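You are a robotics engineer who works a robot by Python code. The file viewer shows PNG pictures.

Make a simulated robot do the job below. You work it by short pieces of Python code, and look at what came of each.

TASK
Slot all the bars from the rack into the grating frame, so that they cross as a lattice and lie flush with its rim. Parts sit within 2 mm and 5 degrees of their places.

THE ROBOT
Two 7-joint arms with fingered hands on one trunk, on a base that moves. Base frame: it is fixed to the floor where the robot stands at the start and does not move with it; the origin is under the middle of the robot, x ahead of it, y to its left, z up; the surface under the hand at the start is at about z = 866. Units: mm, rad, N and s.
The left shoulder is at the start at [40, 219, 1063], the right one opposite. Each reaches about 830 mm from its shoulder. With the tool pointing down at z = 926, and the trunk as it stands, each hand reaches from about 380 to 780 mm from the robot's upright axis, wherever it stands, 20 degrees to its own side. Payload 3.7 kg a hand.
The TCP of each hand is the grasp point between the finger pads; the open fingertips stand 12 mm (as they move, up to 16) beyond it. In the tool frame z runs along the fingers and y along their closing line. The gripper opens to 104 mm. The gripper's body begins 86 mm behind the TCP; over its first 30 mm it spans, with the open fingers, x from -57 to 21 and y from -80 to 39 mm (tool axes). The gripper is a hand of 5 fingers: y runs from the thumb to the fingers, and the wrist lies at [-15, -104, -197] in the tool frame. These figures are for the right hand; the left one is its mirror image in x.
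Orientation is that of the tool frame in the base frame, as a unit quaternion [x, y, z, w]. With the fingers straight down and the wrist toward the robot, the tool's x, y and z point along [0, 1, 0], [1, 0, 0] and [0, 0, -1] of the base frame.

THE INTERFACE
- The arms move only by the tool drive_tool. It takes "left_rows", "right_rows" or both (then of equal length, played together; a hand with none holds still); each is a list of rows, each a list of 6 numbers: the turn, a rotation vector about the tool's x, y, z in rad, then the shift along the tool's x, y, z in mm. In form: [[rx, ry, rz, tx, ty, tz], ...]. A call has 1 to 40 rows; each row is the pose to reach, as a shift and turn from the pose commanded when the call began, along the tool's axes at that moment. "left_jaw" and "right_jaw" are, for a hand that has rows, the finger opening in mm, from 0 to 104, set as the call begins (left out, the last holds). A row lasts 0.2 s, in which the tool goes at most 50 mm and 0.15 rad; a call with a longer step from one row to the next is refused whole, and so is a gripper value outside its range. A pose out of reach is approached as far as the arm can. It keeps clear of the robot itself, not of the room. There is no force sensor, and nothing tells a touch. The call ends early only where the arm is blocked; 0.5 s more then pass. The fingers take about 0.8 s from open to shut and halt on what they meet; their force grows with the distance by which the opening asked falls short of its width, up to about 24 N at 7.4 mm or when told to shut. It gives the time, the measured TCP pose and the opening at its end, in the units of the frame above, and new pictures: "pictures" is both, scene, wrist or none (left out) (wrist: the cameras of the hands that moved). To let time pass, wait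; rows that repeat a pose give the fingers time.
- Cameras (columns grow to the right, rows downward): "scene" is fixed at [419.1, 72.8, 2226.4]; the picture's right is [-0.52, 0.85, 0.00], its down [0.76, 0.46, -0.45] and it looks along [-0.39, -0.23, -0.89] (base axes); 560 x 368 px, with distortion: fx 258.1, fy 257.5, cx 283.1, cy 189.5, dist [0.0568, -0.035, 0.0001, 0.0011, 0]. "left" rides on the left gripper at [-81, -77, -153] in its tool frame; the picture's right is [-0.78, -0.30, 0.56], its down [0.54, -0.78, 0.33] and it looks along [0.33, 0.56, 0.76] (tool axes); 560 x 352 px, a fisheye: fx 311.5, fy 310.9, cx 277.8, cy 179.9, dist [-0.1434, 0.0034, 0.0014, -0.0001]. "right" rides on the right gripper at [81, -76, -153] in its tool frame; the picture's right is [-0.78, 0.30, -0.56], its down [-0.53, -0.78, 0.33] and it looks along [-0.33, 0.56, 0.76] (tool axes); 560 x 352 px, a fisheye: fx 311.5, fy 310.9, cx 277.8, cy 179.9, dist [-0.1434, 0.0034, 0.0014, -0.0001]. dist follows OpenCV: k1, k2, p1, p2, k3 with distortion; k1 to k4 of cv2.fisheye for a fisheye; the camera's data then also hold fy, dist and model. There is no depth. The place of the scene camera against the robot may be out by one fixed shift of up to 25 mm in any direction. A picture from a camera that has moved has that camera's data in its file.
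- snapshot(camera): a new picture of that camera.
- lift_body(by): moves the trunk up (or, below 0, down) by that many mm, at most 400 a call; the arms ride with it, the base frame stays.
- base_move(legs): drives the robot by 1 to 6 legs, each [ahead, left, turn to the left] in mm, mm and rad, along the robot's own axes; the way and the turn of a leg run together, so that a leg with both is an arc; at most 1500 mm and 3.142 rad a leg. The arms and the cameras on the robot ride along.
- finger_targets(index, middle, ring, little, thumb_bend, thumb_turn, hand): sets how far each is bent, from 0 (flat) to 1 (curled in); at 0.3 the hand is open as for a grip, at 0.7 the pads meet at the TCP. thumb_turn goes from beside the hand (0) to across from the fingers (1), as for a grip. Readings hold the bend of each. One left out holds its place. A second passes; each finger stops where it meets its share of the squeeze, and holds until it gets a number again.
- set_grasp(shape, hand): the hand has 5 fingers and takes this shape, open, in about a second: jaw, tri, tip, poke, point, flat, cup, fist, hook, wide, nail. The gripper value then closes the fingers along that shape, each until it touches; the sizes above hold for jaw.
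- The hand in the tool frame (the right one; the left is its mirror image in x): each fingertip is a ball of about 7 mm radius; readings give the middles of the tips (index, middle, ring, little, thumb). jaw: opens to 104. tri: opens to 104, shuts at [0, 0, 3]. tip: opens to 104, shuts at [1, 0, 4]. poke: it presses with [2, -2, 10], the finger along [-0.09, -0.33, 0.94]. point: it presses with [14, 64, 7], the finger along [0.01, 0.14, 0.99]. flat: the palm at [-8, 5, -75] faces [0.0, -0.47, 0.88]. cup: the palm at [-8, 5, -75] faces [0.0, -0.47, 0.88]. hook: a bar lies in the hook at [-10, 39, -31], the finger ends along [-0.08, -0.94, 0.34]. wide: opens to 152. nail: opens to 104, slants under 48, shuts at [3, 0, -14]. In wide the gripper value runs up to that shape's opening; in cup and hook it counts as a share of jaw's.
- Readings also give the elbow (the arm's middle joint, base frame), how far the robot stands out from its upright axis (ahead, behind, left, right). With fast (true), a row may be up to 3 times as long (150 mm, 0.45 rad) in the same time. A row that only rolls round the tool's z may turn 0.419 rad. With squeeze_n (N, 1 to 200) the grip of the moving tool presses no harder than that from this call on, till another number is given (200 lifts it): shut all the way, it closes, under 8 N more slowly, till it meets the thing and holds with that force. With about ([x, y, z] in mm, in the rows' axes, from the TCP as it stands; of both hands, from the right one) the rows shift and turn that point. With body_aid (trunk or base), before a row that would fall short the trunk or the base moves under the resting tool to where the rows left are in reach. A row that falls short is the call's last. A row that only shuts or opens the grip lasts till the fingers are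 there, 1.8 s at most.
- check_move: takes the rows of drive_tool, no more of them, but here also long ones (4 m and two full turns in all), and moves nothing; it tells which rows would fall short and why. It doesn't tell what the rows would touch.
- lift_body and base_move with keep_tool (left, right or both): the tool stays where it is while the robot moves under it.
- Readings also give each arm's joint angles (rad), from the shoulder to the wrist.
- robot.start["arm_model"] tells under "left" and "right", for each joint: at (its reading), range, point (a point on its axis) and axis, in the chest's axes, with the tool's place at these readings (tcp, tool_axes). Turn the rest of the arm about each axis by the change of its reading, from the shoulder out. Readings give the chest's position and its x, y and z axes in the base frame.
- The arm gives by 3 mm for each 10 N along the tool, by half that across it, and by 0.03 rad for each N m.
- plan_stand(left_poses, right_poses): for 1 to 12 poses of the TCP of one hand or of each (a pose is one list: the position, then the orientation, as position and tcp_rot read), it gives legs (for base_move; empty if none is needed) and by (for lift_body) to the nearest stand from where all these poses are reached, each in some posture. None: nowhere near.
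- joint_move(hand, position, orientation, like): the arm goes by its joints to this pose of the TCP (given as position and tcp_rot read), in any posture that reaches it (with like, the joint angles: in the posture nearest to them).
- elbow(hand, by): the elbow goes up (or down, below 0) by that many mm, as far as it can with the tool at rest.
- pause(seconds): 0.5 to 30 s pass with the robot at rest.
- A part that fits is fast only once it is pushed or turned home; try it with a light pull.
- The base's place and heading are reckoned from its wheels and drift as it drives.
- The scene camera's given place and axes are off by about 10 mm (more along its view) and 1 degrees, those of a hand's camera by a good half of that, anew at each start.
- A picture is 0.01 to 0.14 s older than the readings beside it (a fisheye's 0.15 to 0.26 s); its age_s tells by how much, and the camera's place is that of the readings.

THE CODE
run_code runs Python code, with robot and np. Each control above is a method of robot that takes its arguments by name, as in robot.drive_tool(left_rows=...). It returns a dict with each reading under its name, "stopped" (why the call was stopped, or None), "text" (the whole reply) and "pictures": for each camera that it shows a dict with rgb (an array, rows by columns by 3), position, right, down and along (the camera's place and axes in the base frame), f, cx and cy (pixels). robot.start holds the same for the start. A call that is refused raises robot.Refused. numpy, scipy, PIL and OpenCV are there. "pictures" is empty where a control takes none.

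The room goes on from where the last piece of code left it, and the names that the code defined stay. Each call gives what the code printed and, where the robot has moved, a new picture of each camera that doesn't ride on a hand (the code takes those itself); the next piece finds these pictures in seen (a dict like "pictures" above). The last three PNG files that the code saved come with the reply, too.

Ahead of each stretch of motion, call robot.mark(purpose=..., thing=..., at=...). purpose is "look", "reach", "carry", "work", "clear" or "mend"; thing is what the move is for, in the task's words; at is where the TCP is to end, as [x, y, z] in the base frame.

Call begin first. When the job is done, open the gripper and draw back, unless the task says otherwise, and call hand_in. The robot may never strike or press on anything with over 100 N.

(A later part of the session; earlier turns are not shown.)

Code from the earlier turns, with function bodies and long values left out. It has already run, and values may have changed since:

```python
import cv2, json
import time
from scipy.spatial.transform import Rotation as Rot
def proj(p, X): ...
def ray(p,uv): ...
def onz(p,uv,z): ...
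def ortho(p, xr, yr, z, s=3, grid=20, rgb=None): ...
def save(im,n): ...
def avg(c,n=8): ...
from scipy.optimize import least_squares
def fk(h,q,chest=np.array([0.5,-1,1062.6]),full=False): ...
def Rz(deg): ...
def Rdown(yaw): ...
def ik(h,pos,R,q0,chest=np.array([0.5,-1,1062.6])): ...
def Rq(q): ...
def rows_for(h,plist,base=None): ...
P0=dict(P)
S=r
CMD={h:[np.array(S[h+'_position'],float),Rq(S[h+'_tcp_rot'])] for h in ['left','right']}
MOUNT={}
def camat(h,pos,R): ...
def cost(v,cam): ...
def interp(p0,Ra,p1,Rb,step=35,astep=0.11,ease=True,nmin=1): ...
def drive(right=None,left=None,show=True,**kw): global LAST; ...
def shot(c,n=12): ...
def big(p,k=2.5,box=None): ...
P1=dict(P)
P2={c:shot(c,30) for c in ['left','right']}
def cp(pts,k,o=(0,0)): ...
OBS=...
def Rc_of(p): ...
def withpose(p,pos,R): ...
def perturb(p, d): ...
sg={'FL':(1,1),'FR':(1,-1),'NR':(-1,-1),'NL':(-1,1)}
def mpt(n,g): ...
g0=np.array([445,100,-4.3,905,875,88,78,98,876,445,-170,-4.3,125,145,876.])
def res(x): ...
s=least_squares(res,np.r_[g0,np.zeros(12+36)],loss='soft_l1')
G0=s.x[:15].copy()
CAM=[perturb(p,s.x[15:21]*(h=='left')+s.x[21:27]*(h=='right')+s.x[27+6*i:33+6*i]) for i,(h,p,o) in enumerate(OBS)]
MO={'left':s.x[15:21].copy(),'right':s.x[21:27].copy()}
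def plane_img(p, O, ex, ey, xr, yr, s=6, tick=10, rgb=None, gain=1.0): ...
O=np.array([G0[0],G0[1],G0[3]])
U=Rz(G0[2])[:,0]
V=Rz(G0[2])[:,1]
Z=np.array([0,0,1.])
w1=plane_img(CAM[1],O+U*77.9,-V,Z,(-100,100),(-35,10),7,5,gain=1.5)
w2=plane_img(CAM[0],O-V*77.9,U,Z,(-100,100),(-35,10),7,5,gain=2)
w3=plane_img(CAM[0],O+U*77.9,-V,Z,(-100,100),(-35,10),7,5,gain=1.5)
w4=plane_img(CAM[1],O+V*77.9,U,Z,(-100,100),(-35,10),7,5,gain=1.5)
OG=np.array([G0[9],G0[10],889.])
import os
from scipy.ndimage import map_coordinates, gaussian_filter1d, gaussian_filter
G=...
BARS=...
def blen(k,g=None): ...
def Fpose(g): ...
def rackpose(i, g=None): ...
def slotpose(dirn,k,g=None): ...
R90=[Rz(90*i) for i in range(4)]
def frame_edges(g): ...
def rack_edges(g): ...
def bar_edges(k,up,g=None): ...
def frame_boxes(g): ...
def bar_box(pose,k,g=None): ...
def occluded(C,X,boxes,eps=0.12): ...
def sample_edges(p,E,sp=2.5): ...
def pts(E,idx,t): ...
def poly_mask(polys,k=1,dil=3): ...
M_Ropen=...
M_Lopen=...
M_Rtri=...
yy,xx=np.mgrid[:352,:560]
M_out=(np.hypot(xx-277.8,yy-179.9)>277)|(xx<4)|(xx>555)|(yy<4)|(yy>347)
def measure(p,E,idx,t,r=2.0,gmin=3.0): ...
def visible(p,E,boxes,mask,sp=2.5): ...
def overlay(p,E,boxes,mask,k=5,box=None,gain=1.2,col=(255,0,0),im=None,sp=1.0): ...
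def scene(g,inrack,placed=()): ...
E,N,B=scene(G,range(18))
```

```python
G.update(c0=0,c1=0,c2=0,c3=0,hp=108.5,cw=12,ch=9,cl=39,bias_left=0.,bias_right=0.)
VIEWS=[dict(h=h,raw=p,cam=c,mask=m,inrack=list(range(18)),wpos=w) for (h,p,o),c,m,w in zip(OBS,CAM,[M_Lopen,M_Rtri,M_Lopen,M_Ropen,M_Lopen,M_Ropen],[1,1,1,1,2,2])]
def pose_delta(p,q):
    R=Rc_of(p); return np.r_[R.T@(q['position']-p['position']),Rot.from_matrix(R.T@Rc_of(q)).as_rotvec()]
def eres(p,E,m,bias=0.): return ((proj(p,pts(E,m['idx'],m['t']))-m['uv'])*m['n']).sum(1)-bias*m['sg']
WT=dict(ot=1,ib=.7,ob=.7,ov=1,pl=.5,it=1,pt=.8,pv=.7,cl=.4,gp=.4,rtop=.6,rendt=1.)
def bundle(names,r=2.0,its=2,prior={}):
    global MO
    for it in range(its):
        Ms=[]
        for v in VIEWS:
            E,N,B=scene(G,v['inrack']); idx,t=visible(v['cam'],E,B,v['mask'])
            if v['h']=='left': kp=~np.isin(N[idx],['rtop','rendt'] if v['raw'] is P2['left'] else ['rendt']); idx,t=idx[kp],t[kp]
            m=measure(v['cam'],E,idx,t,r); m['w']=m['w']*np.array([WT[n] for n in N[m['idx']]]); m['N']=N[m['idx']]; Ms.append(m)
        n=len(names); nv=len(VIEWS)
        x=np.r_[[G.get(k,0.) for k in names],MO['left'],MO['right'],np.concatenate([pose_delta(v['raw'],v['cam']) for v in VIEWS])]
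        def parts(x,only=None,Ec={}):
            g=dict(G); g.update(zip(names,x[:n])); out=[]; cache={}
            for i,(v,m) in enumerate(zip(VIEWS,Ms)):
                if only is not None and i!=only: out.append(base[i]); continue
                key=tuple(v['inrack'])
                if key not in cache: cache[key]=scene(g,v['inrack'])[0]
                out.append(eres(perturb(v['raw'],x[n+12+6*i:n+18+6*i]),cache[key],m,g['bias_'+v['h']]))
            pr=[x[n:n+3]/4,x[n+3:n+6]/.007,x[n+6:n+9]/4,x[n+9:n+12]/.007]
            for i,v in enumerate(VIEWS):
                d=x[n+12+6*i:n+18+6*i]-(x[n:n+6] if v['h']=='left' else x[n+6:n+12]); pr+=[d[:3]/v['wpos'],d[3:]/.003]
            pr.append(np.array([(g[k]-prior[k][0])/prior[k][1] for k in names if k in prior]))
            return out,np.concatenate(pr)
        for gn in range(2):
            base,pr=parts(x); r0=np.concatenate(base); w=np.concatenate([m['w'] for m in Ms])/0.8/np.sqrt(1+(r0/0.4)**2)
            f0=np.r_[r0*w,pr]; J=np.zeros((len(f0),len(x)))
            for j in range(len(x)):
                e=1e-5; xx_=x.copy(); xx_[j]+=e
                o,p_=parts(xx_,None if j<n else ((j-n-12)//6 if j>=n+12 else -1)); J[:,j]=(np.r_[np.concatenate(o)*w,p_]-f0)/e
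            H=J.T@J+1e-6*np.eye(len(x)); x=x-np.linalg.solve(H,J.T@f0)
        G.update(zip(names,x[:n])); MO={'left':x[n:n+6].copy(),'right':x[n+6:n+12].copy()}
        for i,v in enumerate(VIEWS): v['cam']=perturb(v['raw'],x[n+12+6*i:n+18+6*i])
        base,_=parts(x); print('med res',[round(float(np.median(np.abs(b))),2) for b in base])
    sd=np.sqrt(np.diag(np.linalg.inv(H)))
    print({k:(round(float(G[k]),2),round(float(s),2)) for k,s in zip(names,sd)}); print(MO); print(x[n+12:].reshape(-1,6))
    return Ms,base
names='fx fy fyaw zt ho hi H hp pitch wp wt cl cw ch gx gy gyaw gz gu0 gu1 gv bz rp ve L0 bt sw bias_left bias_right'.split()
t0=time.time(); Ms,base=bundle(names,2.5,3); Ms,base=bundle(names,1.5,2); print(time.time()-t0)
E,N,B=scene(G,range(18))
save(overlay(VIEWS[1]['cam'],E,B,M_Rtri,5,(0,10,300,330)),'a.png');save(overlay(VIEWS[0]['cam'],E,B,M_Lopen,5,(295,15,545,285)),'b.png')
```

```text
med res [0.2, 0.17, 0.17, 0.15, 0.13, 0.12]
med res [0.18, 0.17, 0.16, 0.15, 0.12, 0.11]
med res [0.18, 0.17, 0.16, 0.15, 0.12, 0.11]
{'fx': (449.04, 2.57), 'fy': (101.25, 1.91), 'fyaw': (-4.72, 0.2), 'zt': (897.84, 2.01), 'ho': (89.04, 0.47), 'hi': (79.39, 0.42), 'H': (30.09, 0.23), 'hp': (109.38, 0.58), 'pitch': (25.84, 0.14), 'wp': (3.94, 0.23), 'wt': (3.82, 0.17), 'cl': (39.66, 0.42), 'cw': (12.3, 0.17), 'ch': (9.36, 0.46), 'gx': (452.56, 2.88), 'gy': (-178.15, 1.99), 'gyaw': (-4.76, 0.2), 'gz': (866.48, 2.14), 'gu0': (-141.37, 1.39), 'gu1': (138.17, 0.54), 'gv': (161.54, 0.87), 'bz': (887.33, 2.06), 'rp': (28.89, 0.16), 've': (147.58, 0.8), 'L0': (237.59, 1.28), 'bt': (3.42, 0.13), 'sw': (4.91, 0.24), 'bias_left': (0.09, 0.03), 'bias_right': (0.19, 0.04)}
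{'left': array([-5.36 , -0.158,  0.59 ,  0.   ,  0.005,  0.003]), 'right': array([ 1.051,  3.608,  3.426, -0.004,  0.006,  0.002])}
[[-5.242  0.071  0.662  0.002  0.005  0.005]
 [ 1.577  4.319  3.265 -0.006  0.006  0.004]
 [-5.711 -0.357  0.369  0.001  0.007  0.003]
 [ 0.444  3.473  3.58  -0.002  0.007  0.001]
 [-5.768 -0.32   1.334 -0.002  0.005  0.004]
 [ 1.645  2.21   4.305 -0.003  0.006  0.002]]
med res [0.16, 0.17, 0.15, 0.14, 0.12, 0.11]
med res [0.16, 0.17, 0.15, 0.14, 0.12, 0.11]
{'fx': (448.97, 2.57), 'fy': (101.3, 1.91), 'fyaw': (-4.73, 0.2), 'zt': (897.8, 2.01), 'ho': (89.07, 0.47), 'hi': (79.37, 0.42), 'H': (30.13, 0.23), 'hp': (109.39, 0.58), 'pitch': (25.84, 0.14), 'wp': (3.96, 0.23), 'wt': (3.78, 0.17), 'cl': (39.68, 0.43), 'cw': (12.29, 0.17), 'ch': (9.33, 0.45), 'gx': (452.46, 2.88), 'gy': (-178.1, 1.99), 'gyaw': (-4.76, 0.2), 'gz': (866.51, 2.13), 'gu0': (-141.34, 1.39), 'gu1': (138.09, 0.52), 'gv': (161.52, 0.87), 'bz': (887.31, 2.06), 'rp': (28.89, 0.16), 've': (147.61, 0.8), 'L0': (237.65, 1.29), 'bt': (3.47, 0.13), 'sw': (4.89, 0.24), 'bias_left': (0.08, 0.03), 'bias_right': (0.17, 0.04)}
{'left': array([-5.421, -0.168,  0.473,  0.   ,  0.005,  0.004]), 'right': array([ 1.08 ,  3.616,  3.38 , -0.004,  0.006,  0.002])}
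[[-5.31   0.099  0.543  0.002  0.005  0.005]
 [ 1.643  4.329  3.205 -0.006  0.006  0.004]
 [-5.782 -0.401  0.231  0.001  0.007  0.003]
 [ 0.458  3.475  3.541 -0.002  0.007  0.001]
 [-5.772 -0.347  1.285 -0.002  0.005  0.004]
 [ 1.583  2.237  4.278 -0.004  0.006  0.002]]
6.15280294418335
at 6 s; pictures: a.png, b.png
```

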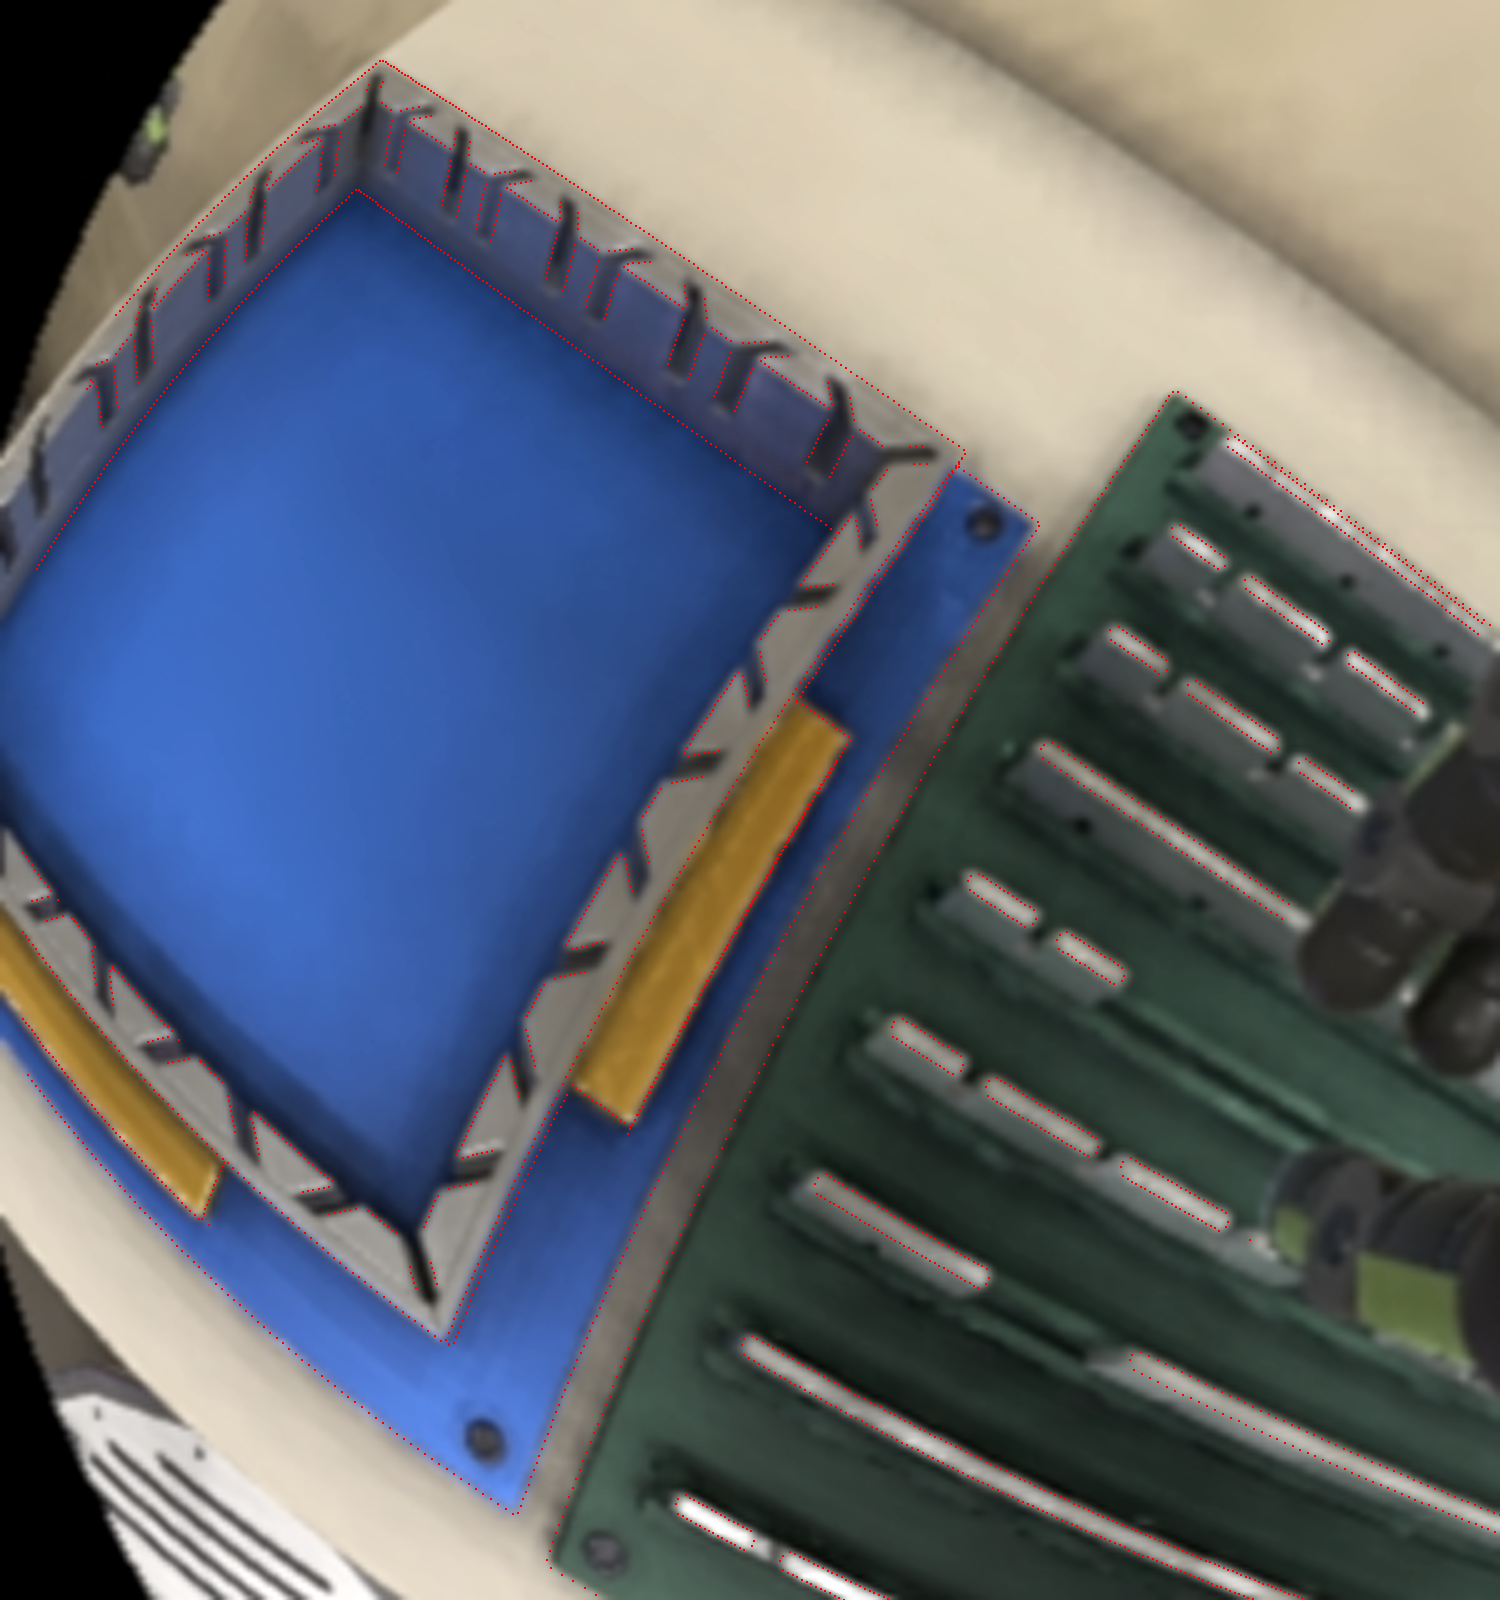

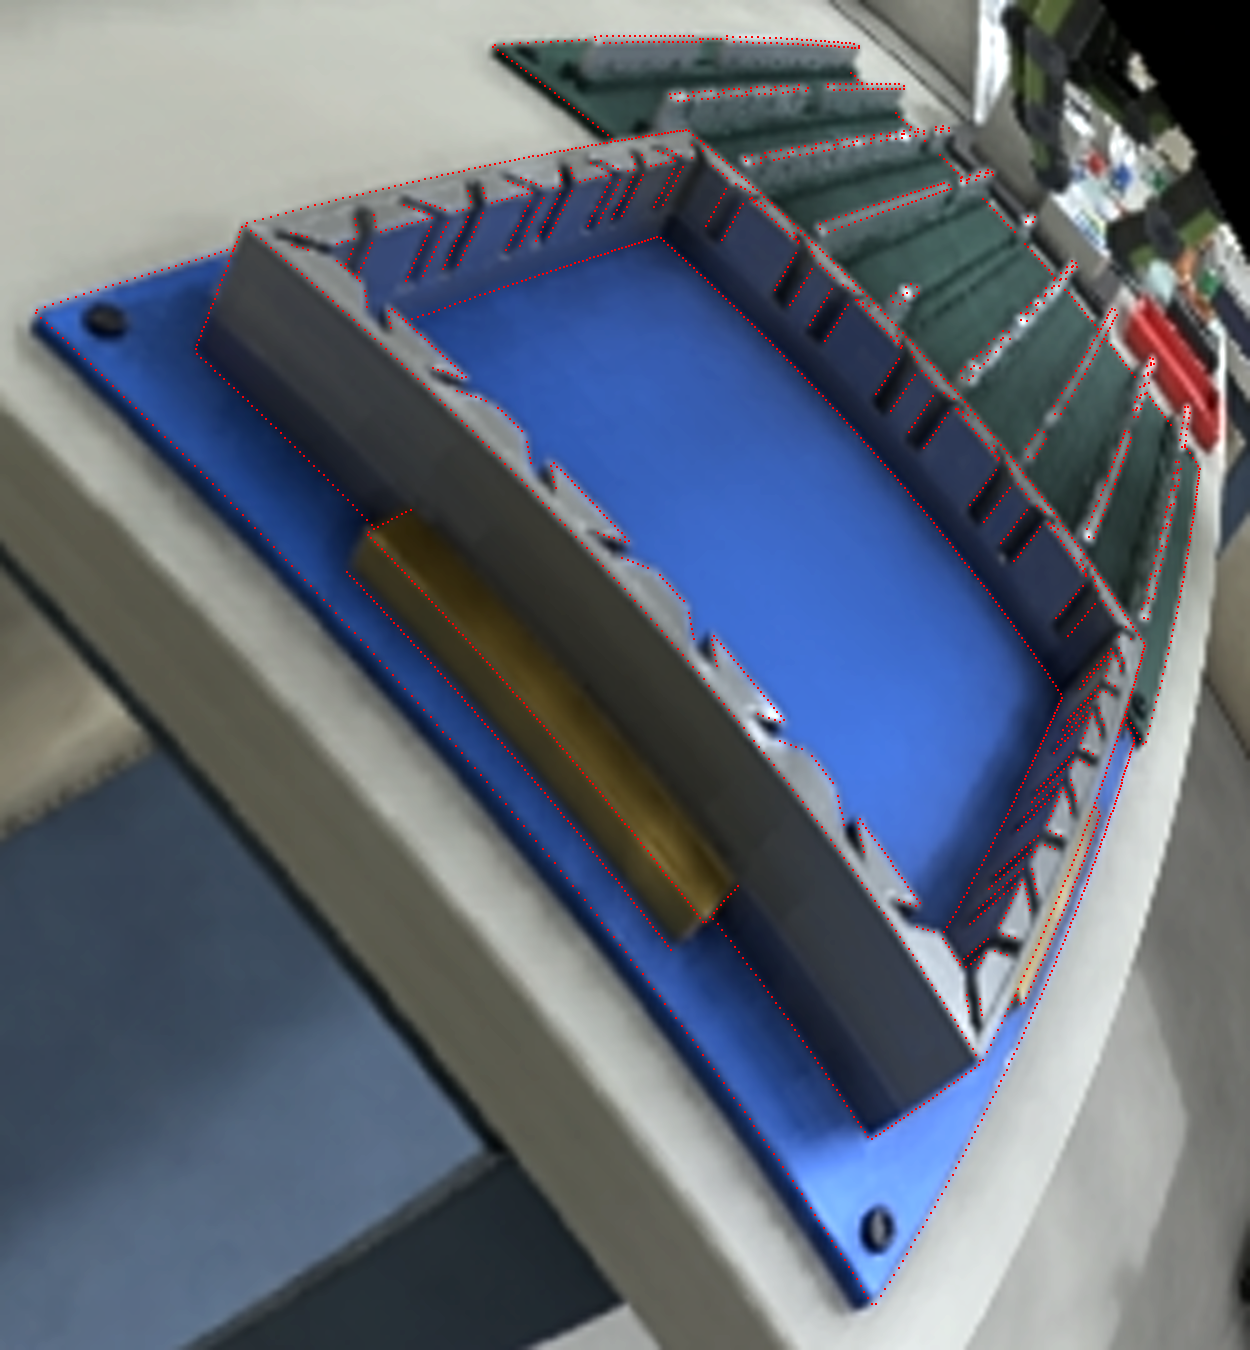

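```python
def nominal_mount(h):
    ts=[];Rs=[]
    return MOUNT[h]
MOUNT['right']=(np.array([81,-76.3,-152.6]),Rot.from_matrix(MOUNT['right'][1]).as_matrix())
def toolcam(h,mo=None):
    t,R=MOUNT[h]; p=withpose(P2[h],t,Rot.from_matrix(R).as_matrix()); return perturb(p,MO[h] if mo is None else mo)
def sphere_outline(p,c,r=7,n=60):
    d=np.array(c,float)-p['position']; L=np.linalg.norm(d); d/=L
    a=np.cross(d,[1,0,0]);a/=np.linalg.norm(a);b=np.cross(d,a); th=np.linspace(0,2*np.pi,n,endpoint=False)
    rr=r/np.sqrt(1-(r/L)**2)
    return proj(p,np.array(c)+rr*(np.cos(th)[:,None]*a+np.sin(th)[:,None]*b))
def draw(im,uv,k,box,col=(255,0,0),s=2):
    for u,v in ((np.atleast_2d(uv)-box[:2]+.5)*k-.5).round().astype(int):
        if 0<=u<im.shape[1] and 0<=v<im.shape[0]: im[v:v+s,u:u+s]=col
    return im
def gam(im,g=0.6): return (255*(im/255.)**g).astype(np.uint8)
tc=toolcam('right')
box=(235,160,335,290); a=gam(big(P2['right'],8,box))
for c in [LAST['right_fingertips'][i] for i in (0,1,4)]: draw(a,sphere_outline(tc,c),8,box)
box=(215,115,335,345); b=gam(big(P1['right'],6,box))
for c in [S['right_fingertips'][i] for i in (0,1,2,4)]: draw(b,sphere_outline(tc,c),6,box)
save(a,'a.png');save(b,'b.png')
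for v in VIEWS: print(v['h'],v['raw']['position'])
print(LAST['right_position'], Rq(LAST['right_tcp_rot']).T@(P2['right']['position']-LAST['right_position']))
```

```text
left [ 439.8  365.5 1035.1]
right [ 355.8   14.1 1114.9]
left [ 286.2  185.7 1303.5]
right [ 294.5  -18.1 1244.6]
left [ 335.6   27.  1304.1]
right [ 344.2 -174.2 1244. ]
[425.1, -71.3, 963.2] [  79.545  -75.038 -152.152]
at 6 s; pictures: a.png, b.png
```

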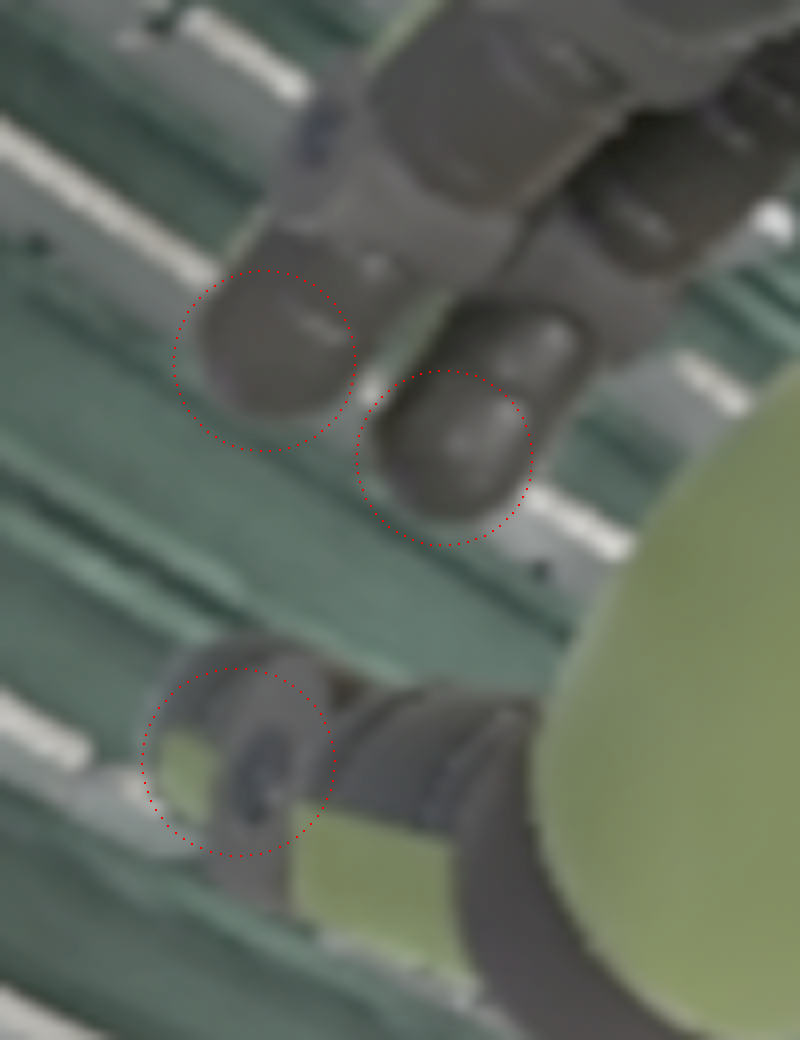

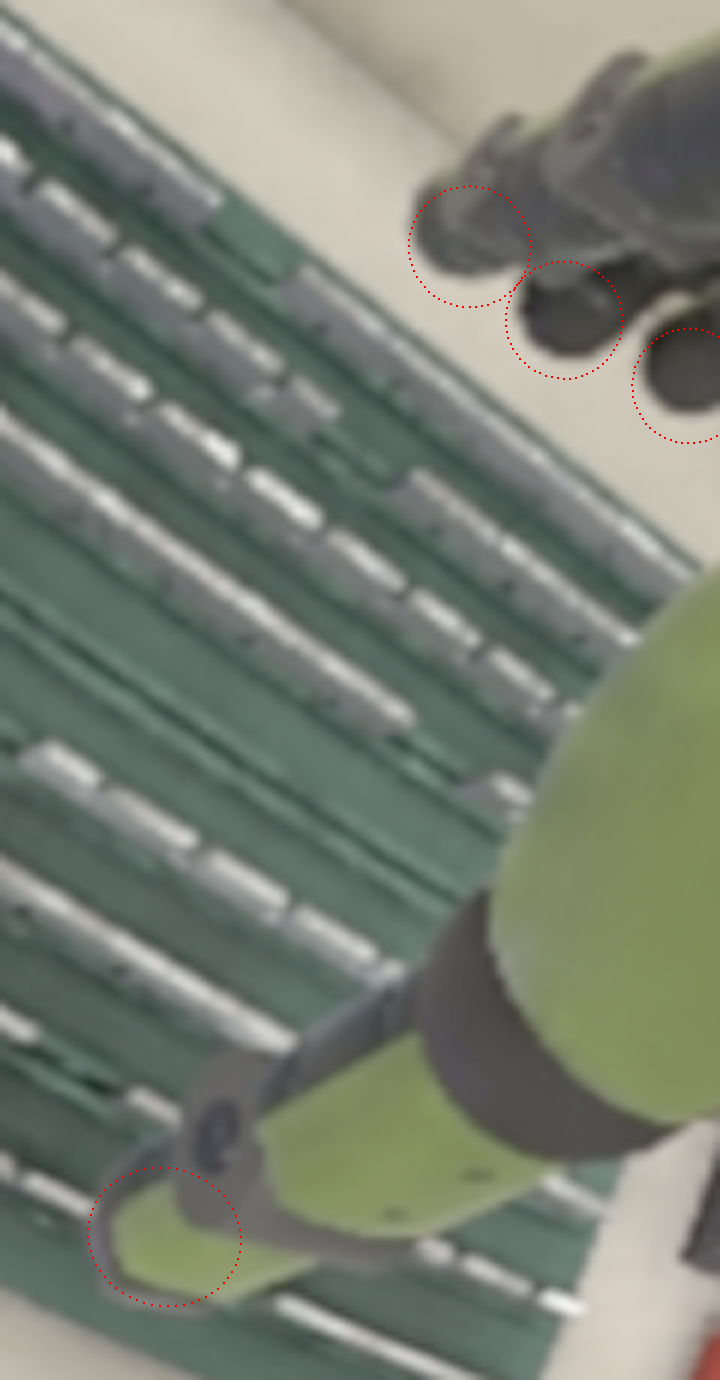

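```python
mo=MO['right']+np.array([-0.25,1.4,0,0,0,0])
tc=toolcam('right',mo); TC=[tc['position'].copy(),Rc_of(tc)]
def tcp_of(cam):
    R=Rc_of(cam)@TC[1].T; return cam['position']-R@TC[0],R
def cam_of(p,pos,R): return withpose(p,pos+R@TC[0],R@TC[1])
def pdiff(a,b): return (a[0]-b[0]).round(2),np.degrees(Rot.from_matrix(a[1]@b[1].T).as_rotvec()).round(2)
T=tcp_of(VIEWS[1]['cam']); print(T[0],pdiff(T,CMD['right']))
box=(465,0,535,70); a=gam(big(P2['left'],14,box),.7)
for c in [LAST['right_fingertips'][i] for i in (0,1,4)]: draw(a,sphere_outline(VIEWS[0]['cam'],T[0]+T[1]@c,6.5),14,box)
save(a,'a.png')
```

```text
[426.598 -72.774 963.234] (array([ 1.6 , -0.77, -1.77]), array([-0.1 ,  0.02,  0.11]))
at 6 s; pictures: a.png
```

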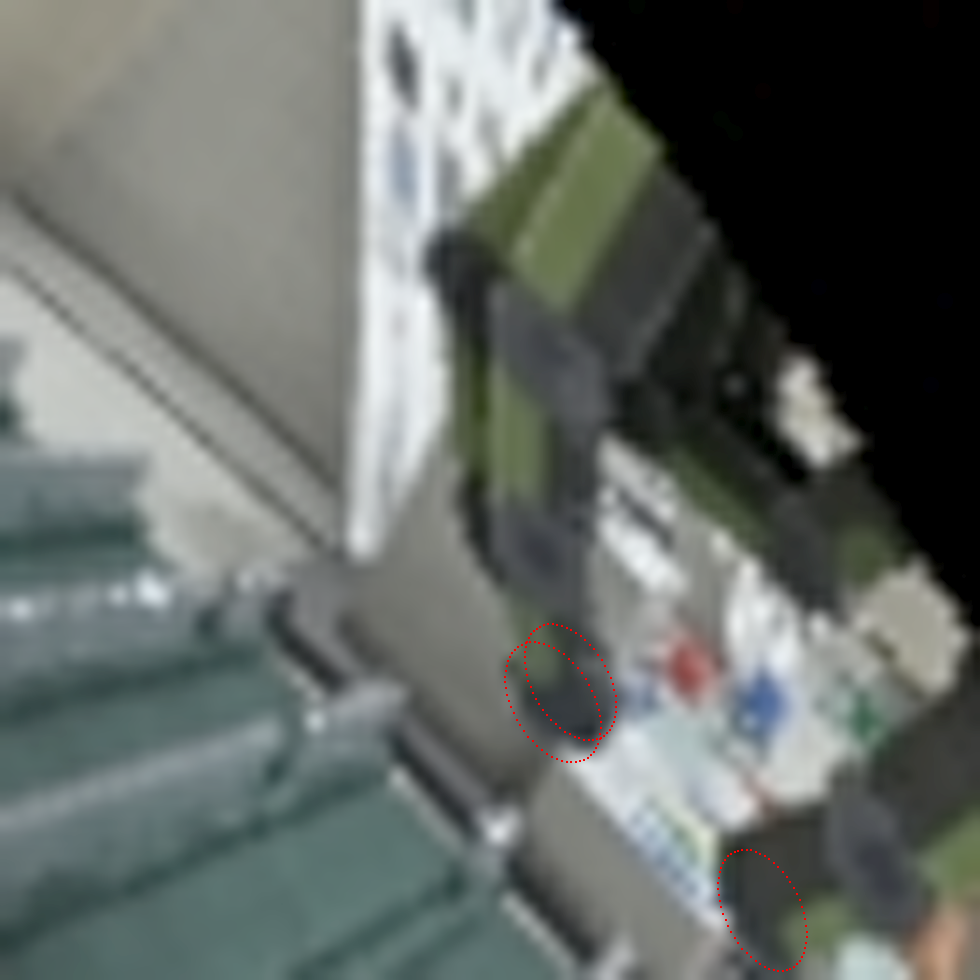

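```python
G['bt']=3.0; G['sw']=4.2; G['bh']=20.0
INRACK=list(range(18)); PLACED={}   # bar index -> pose
def full_scene(use_rack=True):
    E,N,B=scene(G,INRACK); E=[E];N=list(N)
    for i,pose in PLACED.items():
        B.append(bar_box(pose,BARS[i][2]))
    return np.concatenate(E),np.array(N),B
def locate(p,mask,init=None,extra=[],rs=(4,2.5,1.5,1.5),verbose=True,skip=()):
    h=p['hand']; E,N,B=full_scene(); B=B+extra
    cam0=perturb(p,MO[h]) if init is None else withpose(p,init['position'],Rc_of(init)); cam=cam0
    for r in rs:
        idx,t=visible(cam,E,B,mask,2.0)
        kp=~np.isin(N[idx],(['rtop','rendt'] if h=='left' else [])+(['pv','pt','rendt'] if r>3 else [])+list(skip)); idx,t=idx[kp],t[kp]
        m=measure(cam,E,idx,t,r); w0=m['w']*np.array([WT[n] for n in N[m['idx']]])
        X=pts(E,m['idx'],m['t']); bias=G['bias_'+h]*m['sg']
        f=lambda c:((proj(c,X)-m['uv'])*m['n']).sum(1)-bias
        for gn in range(4):
            r0=f(cam); w=w0/0.6/np.sqrt(1+(r0/(0.4 if r<2 else 0.3*r))**2)
            J=np.stack([(f(perturb(cam,1e-5*e))-r0)/1e-5 for e in np.eye(6)],1)*w[:,None]
            Pw=np.diag(1/np.array([2,2,2,.008,.008,.008])**2); d0=pose_delta(cam0,cam)
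            H=J.T@J+Pw; cam=perturb(cam,-np.linalg.solve(H,J.T@(r0*w)+Pw@d0))
    r0=f(cam); cam['H']=H; cam['fit']=(len(r0),float(np.median(np.abs(r0))))
    if verbose: print(h,'fit n',len(r0),'med',round(cam['fit'][1],2),'delta',pose_delta(cam0,cam))
    return cam
OFF=[T[0]-CMD['right'][0],T[1]@CMD['right'][1].T]   # actual = cmd + OFF
def to_cmd(pos,R): return pos-OFF[0],OFF[1].T@R
GX,GZ=4.2,-0.8   # middle of the bar's top face in the tool frame
def grasp_pose(i):
    o,R=rackpose(i); return o-R@np.array([GX,0,GZ]),R
i=10
gp=to_cmd(*grasp_pose(i)); print(gp[0])
robot.mark(purpose='reach',thing='84 mm notch-up bar in the rack',at=gp[0].tolist())
up=lambda P_,dz:(P_[0]+np.array([0,0,dz]),P_[1])
path=interp(*CMD['right'],*up(gp,22),step=25)+[up(gp,10),up(gp,3),gp]
r=drive(right=path,right_jaw=13)
pr=shot('right');pl=shot('left')
cr=locate(pr,M_Rtri); T=tcp_of(cr); print('vs cmd',pdiff(T,CMD['right']),'vs aim',pdiff(T,grasp_pose(i)),r['right_fingertips'])
E,N,B=full_scene()
save(overlay(cr,E,B,M_Rtri,4,(60,60,420,352),sp=3),'a.png'); save(gam(big(pl,10,(440,20,540,120)),.7),'b.png')
```

```text
[428.983 -73.05  888.277]
right t 8.2 pos [428.  -73.1 888.5] err [-0.98 -0.05  0.22] rot [-0.34  0.11  0.26] gap 11.6 stopped None
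right fit n 1879 med 0.18 delta [ 1.956  0.509  0.174 -0.001 -0.002  0.002]
vs cmd (array([ 0.69, -0.84, -0.05]), array([-0.13,  0.04,  0.24])) vs aim (array([-0.9 , -0.07,  1.72]), array([-0.03,  0.02,  0.12])) [[8.5, 14.2, 4.0], [-9.4, 12.6, 3.2], [-24.9, -6.9, -55.2], [-36.4, -8.9, -62.0], [0.2, -15.8, 3.0]]
at 8 s; pictures: scene, a.png, b.png
```

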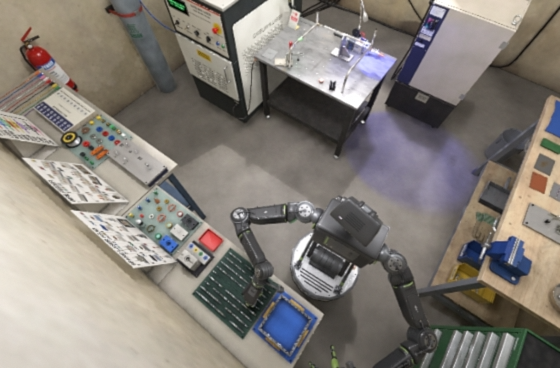

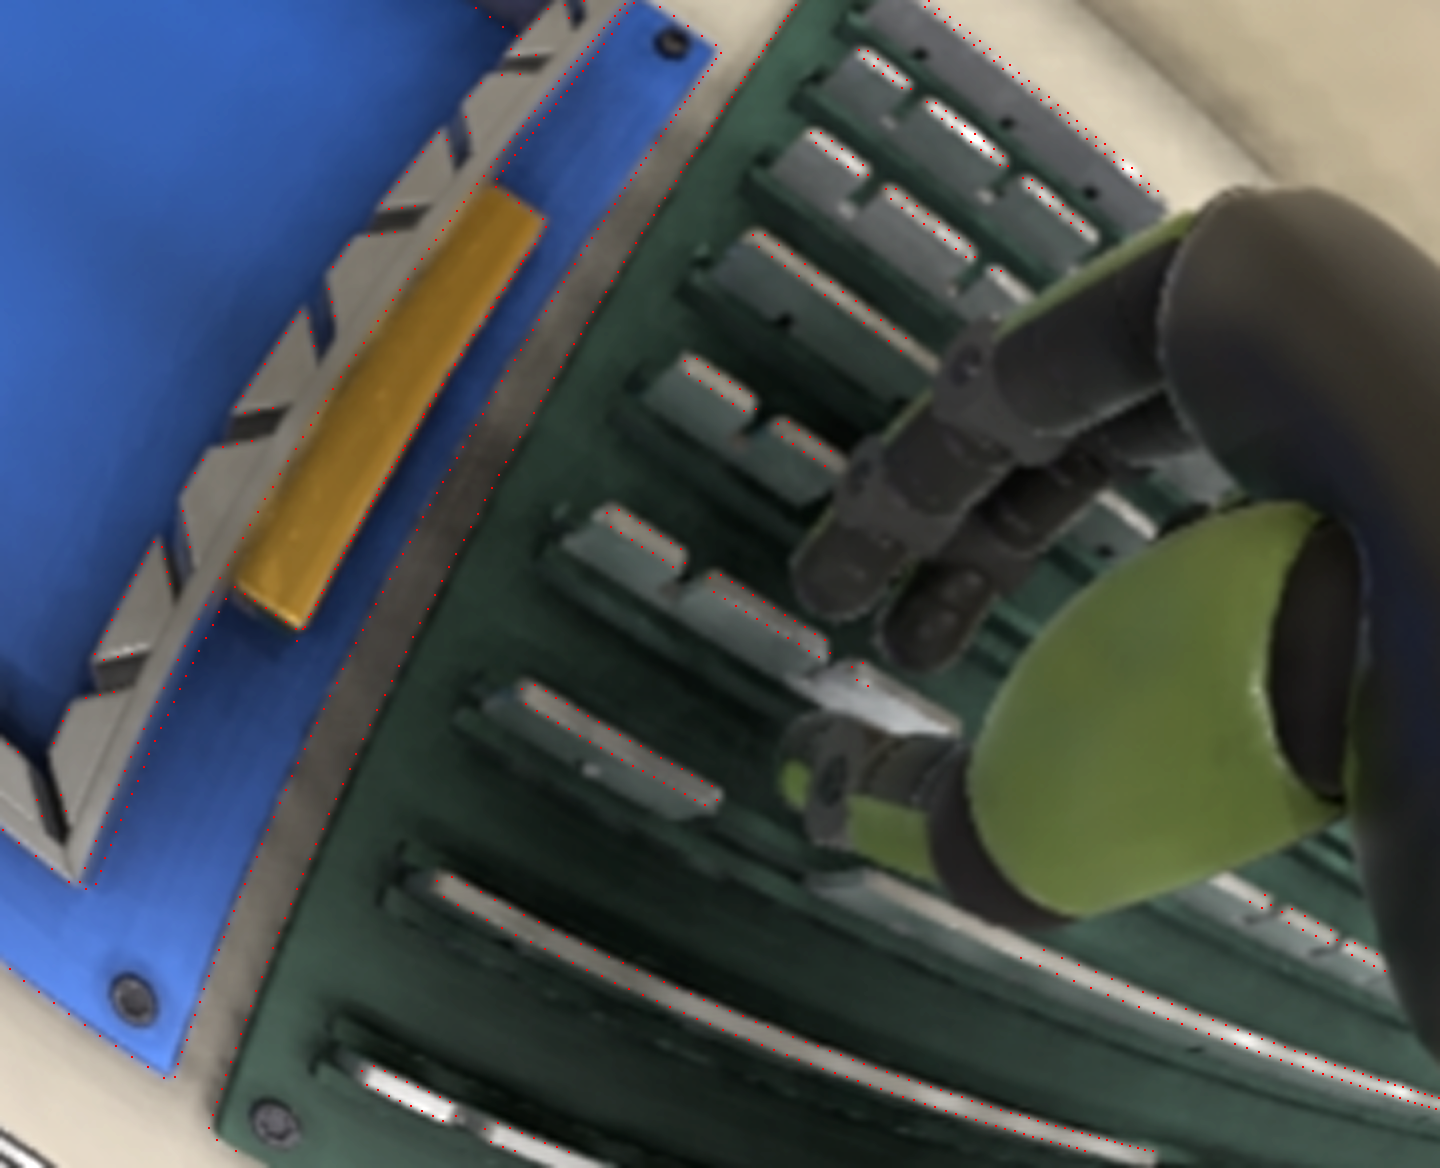

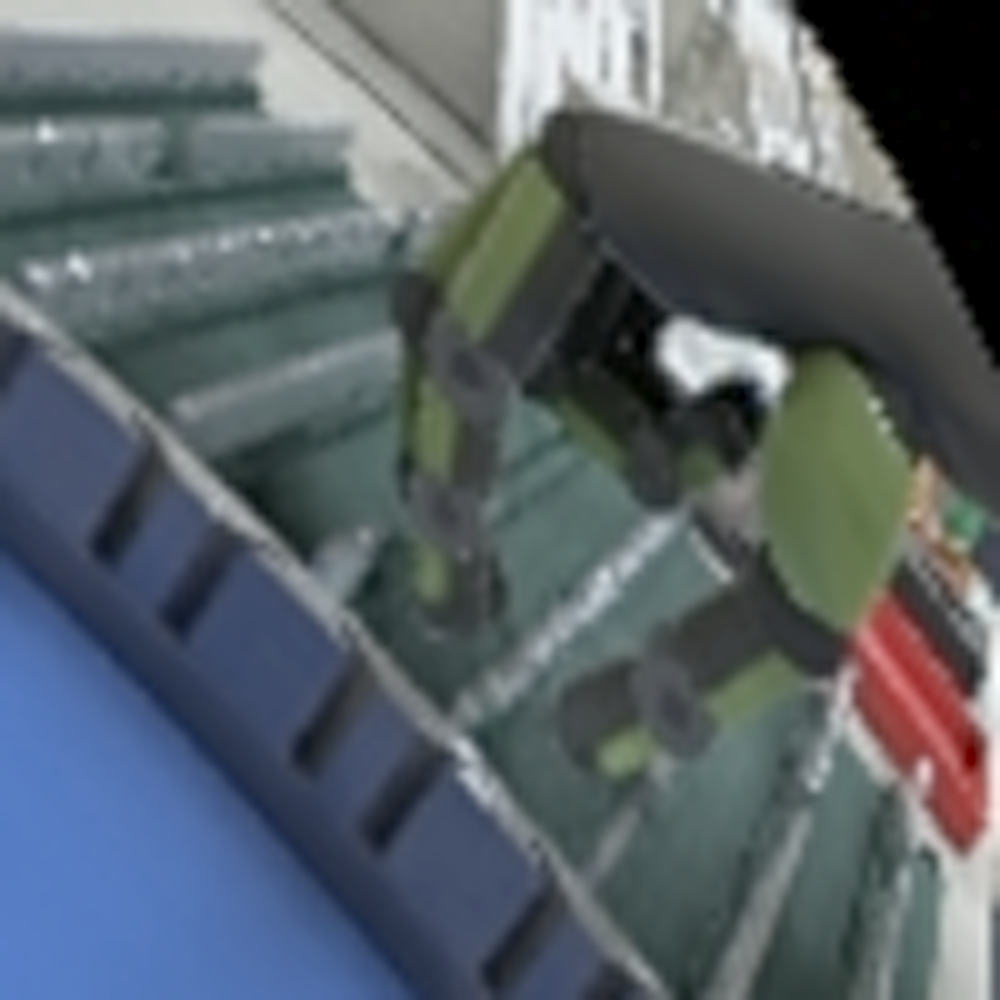

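```python
VIEWS.append(dict(h='right',raw=pr,cam=cr,mask=M_Rtri,inrack=list(range(18)),wpos=1))
for j in range(18): G[f'du{j}']=0.;G[f'dv{j}']=0.
names2=names+[f'du{j}' for j in range(18)]+[f'dv{j}' for j in range(18)]
prior={**{f'du{j}':(0,.25) for j in range(18)},**{f'dv{j}':(0,.4) for j in range(18)}}
Ms,base=bundle(names2,1.8,2,prior)
for v,m,b in zip(VIEWS,Ms,base):
    print(v['h'],{str(n):(int((m['N']==n).sum()),round(float(np.median(np.abs(b[m['N']==n]))),2)) for n in set(m['N'])})
cr=VIEWS[-1]['cam'];T=tcp_of(cr); print('vs cmd',pdiff(T,CMD['right']),'vs aim',pdiff(T,grasp_pose(10)))
E,N,B=full_scene()
save(overlay(cr,E,B,M_Rtri,6,(0,20,250,345),sp=2),'a.png')
```

```text
med res [0.17, 0.16, 0.15, 0.15, 0.12, 0.1, 0.17]
med res [0.17, 0.16, 0.16, 0.15, 0.12, 0.11, 0.17]
{'fx': (449.31, 2.55), 'fy': (101.61, 1.88), 'fyaw': (-4.7, 0.2), 'zt': (897.48, 1.97), 'ho': (89.16, 0.4), 'hi': (79.57, 0.36), 'H': (30.24, 0.2), 'hp': (109.57, 0.49), 'pitch': (25.9, 0.12), 'wp': (4.0, 0.18), 'wt': (3.83, 0.12), 'cl': (39.67, 0.32), 'cw': (12.41, 0.13), 'ch': (9.55, 0.41), 'gx': (453.04, 2.83), 'gy': (-178.3, 1.93), 'gyaw': (-4.71, 0.2), 'gz': (866.56, 2.08), 'gu0': (-141.7, 1.19), 'gu1': (138.1, 0.51), 'gv': (161.75, 0.74), 'bz': (887.31, 2.01), 'rp': (28.93, 0.14), 've': (147.79, 0.69), 'L0': (238.0, 1.09), 'bt': (3.32, 0.1), 'sw': (4.9, 0.21), 'bias_left': (0.11, 0.03), 'bias_right': (0.2, 0.04), 'du0': (-0.07, 0.18), 'du1': (-0.04, 0.18), 'du2': (-0.01, 0.16), 'du3': (0.03, 0.18), 'du4': (0.02, 0.13), 'du5': (0.02, 0.23), 'du6': (0.07, 0.12), 'du7': (0.06, 0.2), 'du8': (0.05, 0.15), 'du9': (0.0, 0.22), 'du10': (-0.0, 0.12), 'du11': (-0.09, 0.14), 'du12': (0.01, 0.13), 'du13': (-0.06, 0.11), 'du14': (0.01, 0.12), 'du15': (-0.02, 0.18), 'du16': (0.02, 0.15), 'du17': (-0.01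, 0.19), 'dv0': (0.05, 0.34), 'dv1': (0.04, 0.37), 'dv2': (0.09, 0.23), 'dv3': (0.07, 0.39), 'dv4': (0.05, 0.22), 'dv5': (-0.09, 0.35), 'dv6': (0.15, 0.33), 'dv7': (-0.02, 0.32), 'dv8': (-0.06, 0.26), 'dv9': (-0.07, 0.36), 'dv10': (-0.1, 0.23), 'dv11': (0.08, 0.27), 'dv12': (-0.1, 0.3), 'dv13': (0.05, 0.33), 'dv14': (-0.06, 0.28), 'dv15': (-0.09, 0.29), 'dv16': (-0.08, 0.23), 'dv17': (-0.04, 0.39)}
{'left': array([-6.091,  0.027,  0.369,  0.   ,  0.005,  0.003]), 'right': array([ 1.723,  3.427,  3.329, -0.004,  0.006,  0.002])}
[[-6.044  0.352  0.447  0.002  0.005  0.004]
 [ 1.652  3.924  3.116 -0.006  0.006  0.003]
 [-6.442 -0.181  0.108  0.001  0.007  0.002]
 [ 0.783  3.1    3.305 -0.002  0.006  0.001]
 [-6.4   -0.431  1.197 -0.002  0.005  0.003]
 [ 2.065  1.888  4.123 -0.003  0.006  0.002]
 [ 2.755  3.856  3.577 -0.005  0.005  0.003]]
left {'gp': (73, 0.22), 'ib': (95, 0.2), 'ob': (43, 0.12), 'pt': (92, 0.15), 'pl': (166, 0.22), 'cl': (107, 0.27), 'it': (106, 0.16), 'ot': (215, 0.06), 'ov': (20, 0.12), 'pv': (169, 0.23)}
right {'gp': (164, 0.17), 'ib': (87, 1.03), 'ob': (39, 1.48), 'pt': (92, 0.11), 'pl': (139, 0.23), 'rendt': (49, 0.27), 'cl': (105, 0.13), 'it': (118, 0.12), 'ot': (208, 0.23), 'rtop': (625, 0.11), 'ov': (8, 0.66), 'pv': (92, 0.2)}
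left {'gp': (94, 0.59), 'ib': (102, 0.74), 'ob': (23, 1.04), 'pt': (72, 0.09), 'pl': (195, 0.31), 'cl': (89, 0.12), 'it': (80, 0.11), 'ot': (169, 0.12), 'rtop': (206, 0.08), 'ov': (4, 0.93), 'pv': (65, 0.23)}
right {'gp': (212, 0.11), 'ib': (69, 1.13), 'ob': (29, 1.06), 'pt': (72, 0.14), 'pl': (203, 0.22), 'rendt': (80, 0.26), 'cl': (95, 0.26), 'it': (85, 0.08), 'ot': (173, 0.14), 'rtop': (742, 0.12), 'ov': (7, 1.2), 'pv': (63, 0.23)}
left {'gp': (165, 0.09), 'ib': (114, 0.78), 'ob': (25, 0.5), 'pt': (72, 0.11), 'pl': (207, 0.12), 'cl': (114, 0.16), 'it': (87, 0.14), 'ot': (185, 0.14), 'rtop': (559, 0.09), 'ov': (4, 0.25), 'pv': (47, 0.28)}
right {'gp': (294, 0.09), 'ib': (19, 1.02), 'ob': (22, 1.25), 'pt': (32, 0.17), 'pl': (85, 1.14), 'rendt': (117, 0.22), 'cl': (42, 0.09), 'it': (30, 0.07), 'ot': (65, 0.09), 'rtop': (1089, 0.09), 'ov': (5, 0.51), 'pv': (26, 0.6)}
right {'gp': (141, 0.19), 'ib': (62, 0.29), 'ob': (26, 0.79), 'pt': (90, 0.12), 'pl': (156, 0.21), 'rendt': (29, 0.39), 'cl': (119, 0.12), 'it': (100, 0.09), 'ot': (160, 0.21), 'rtop': (555, 0.16), 'ov': (10, 0.69), 'pv': (57, 0.15)}
vs cmd (array([ 0.95, -0.73,  0.02]), array([-0.22,  0.02,  0.26])) vs aim (array([-0.95,  0.16,  1.79]), array([-0.13,  0.  ,  0.09]))
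at 8 s; pictures: a.png
```

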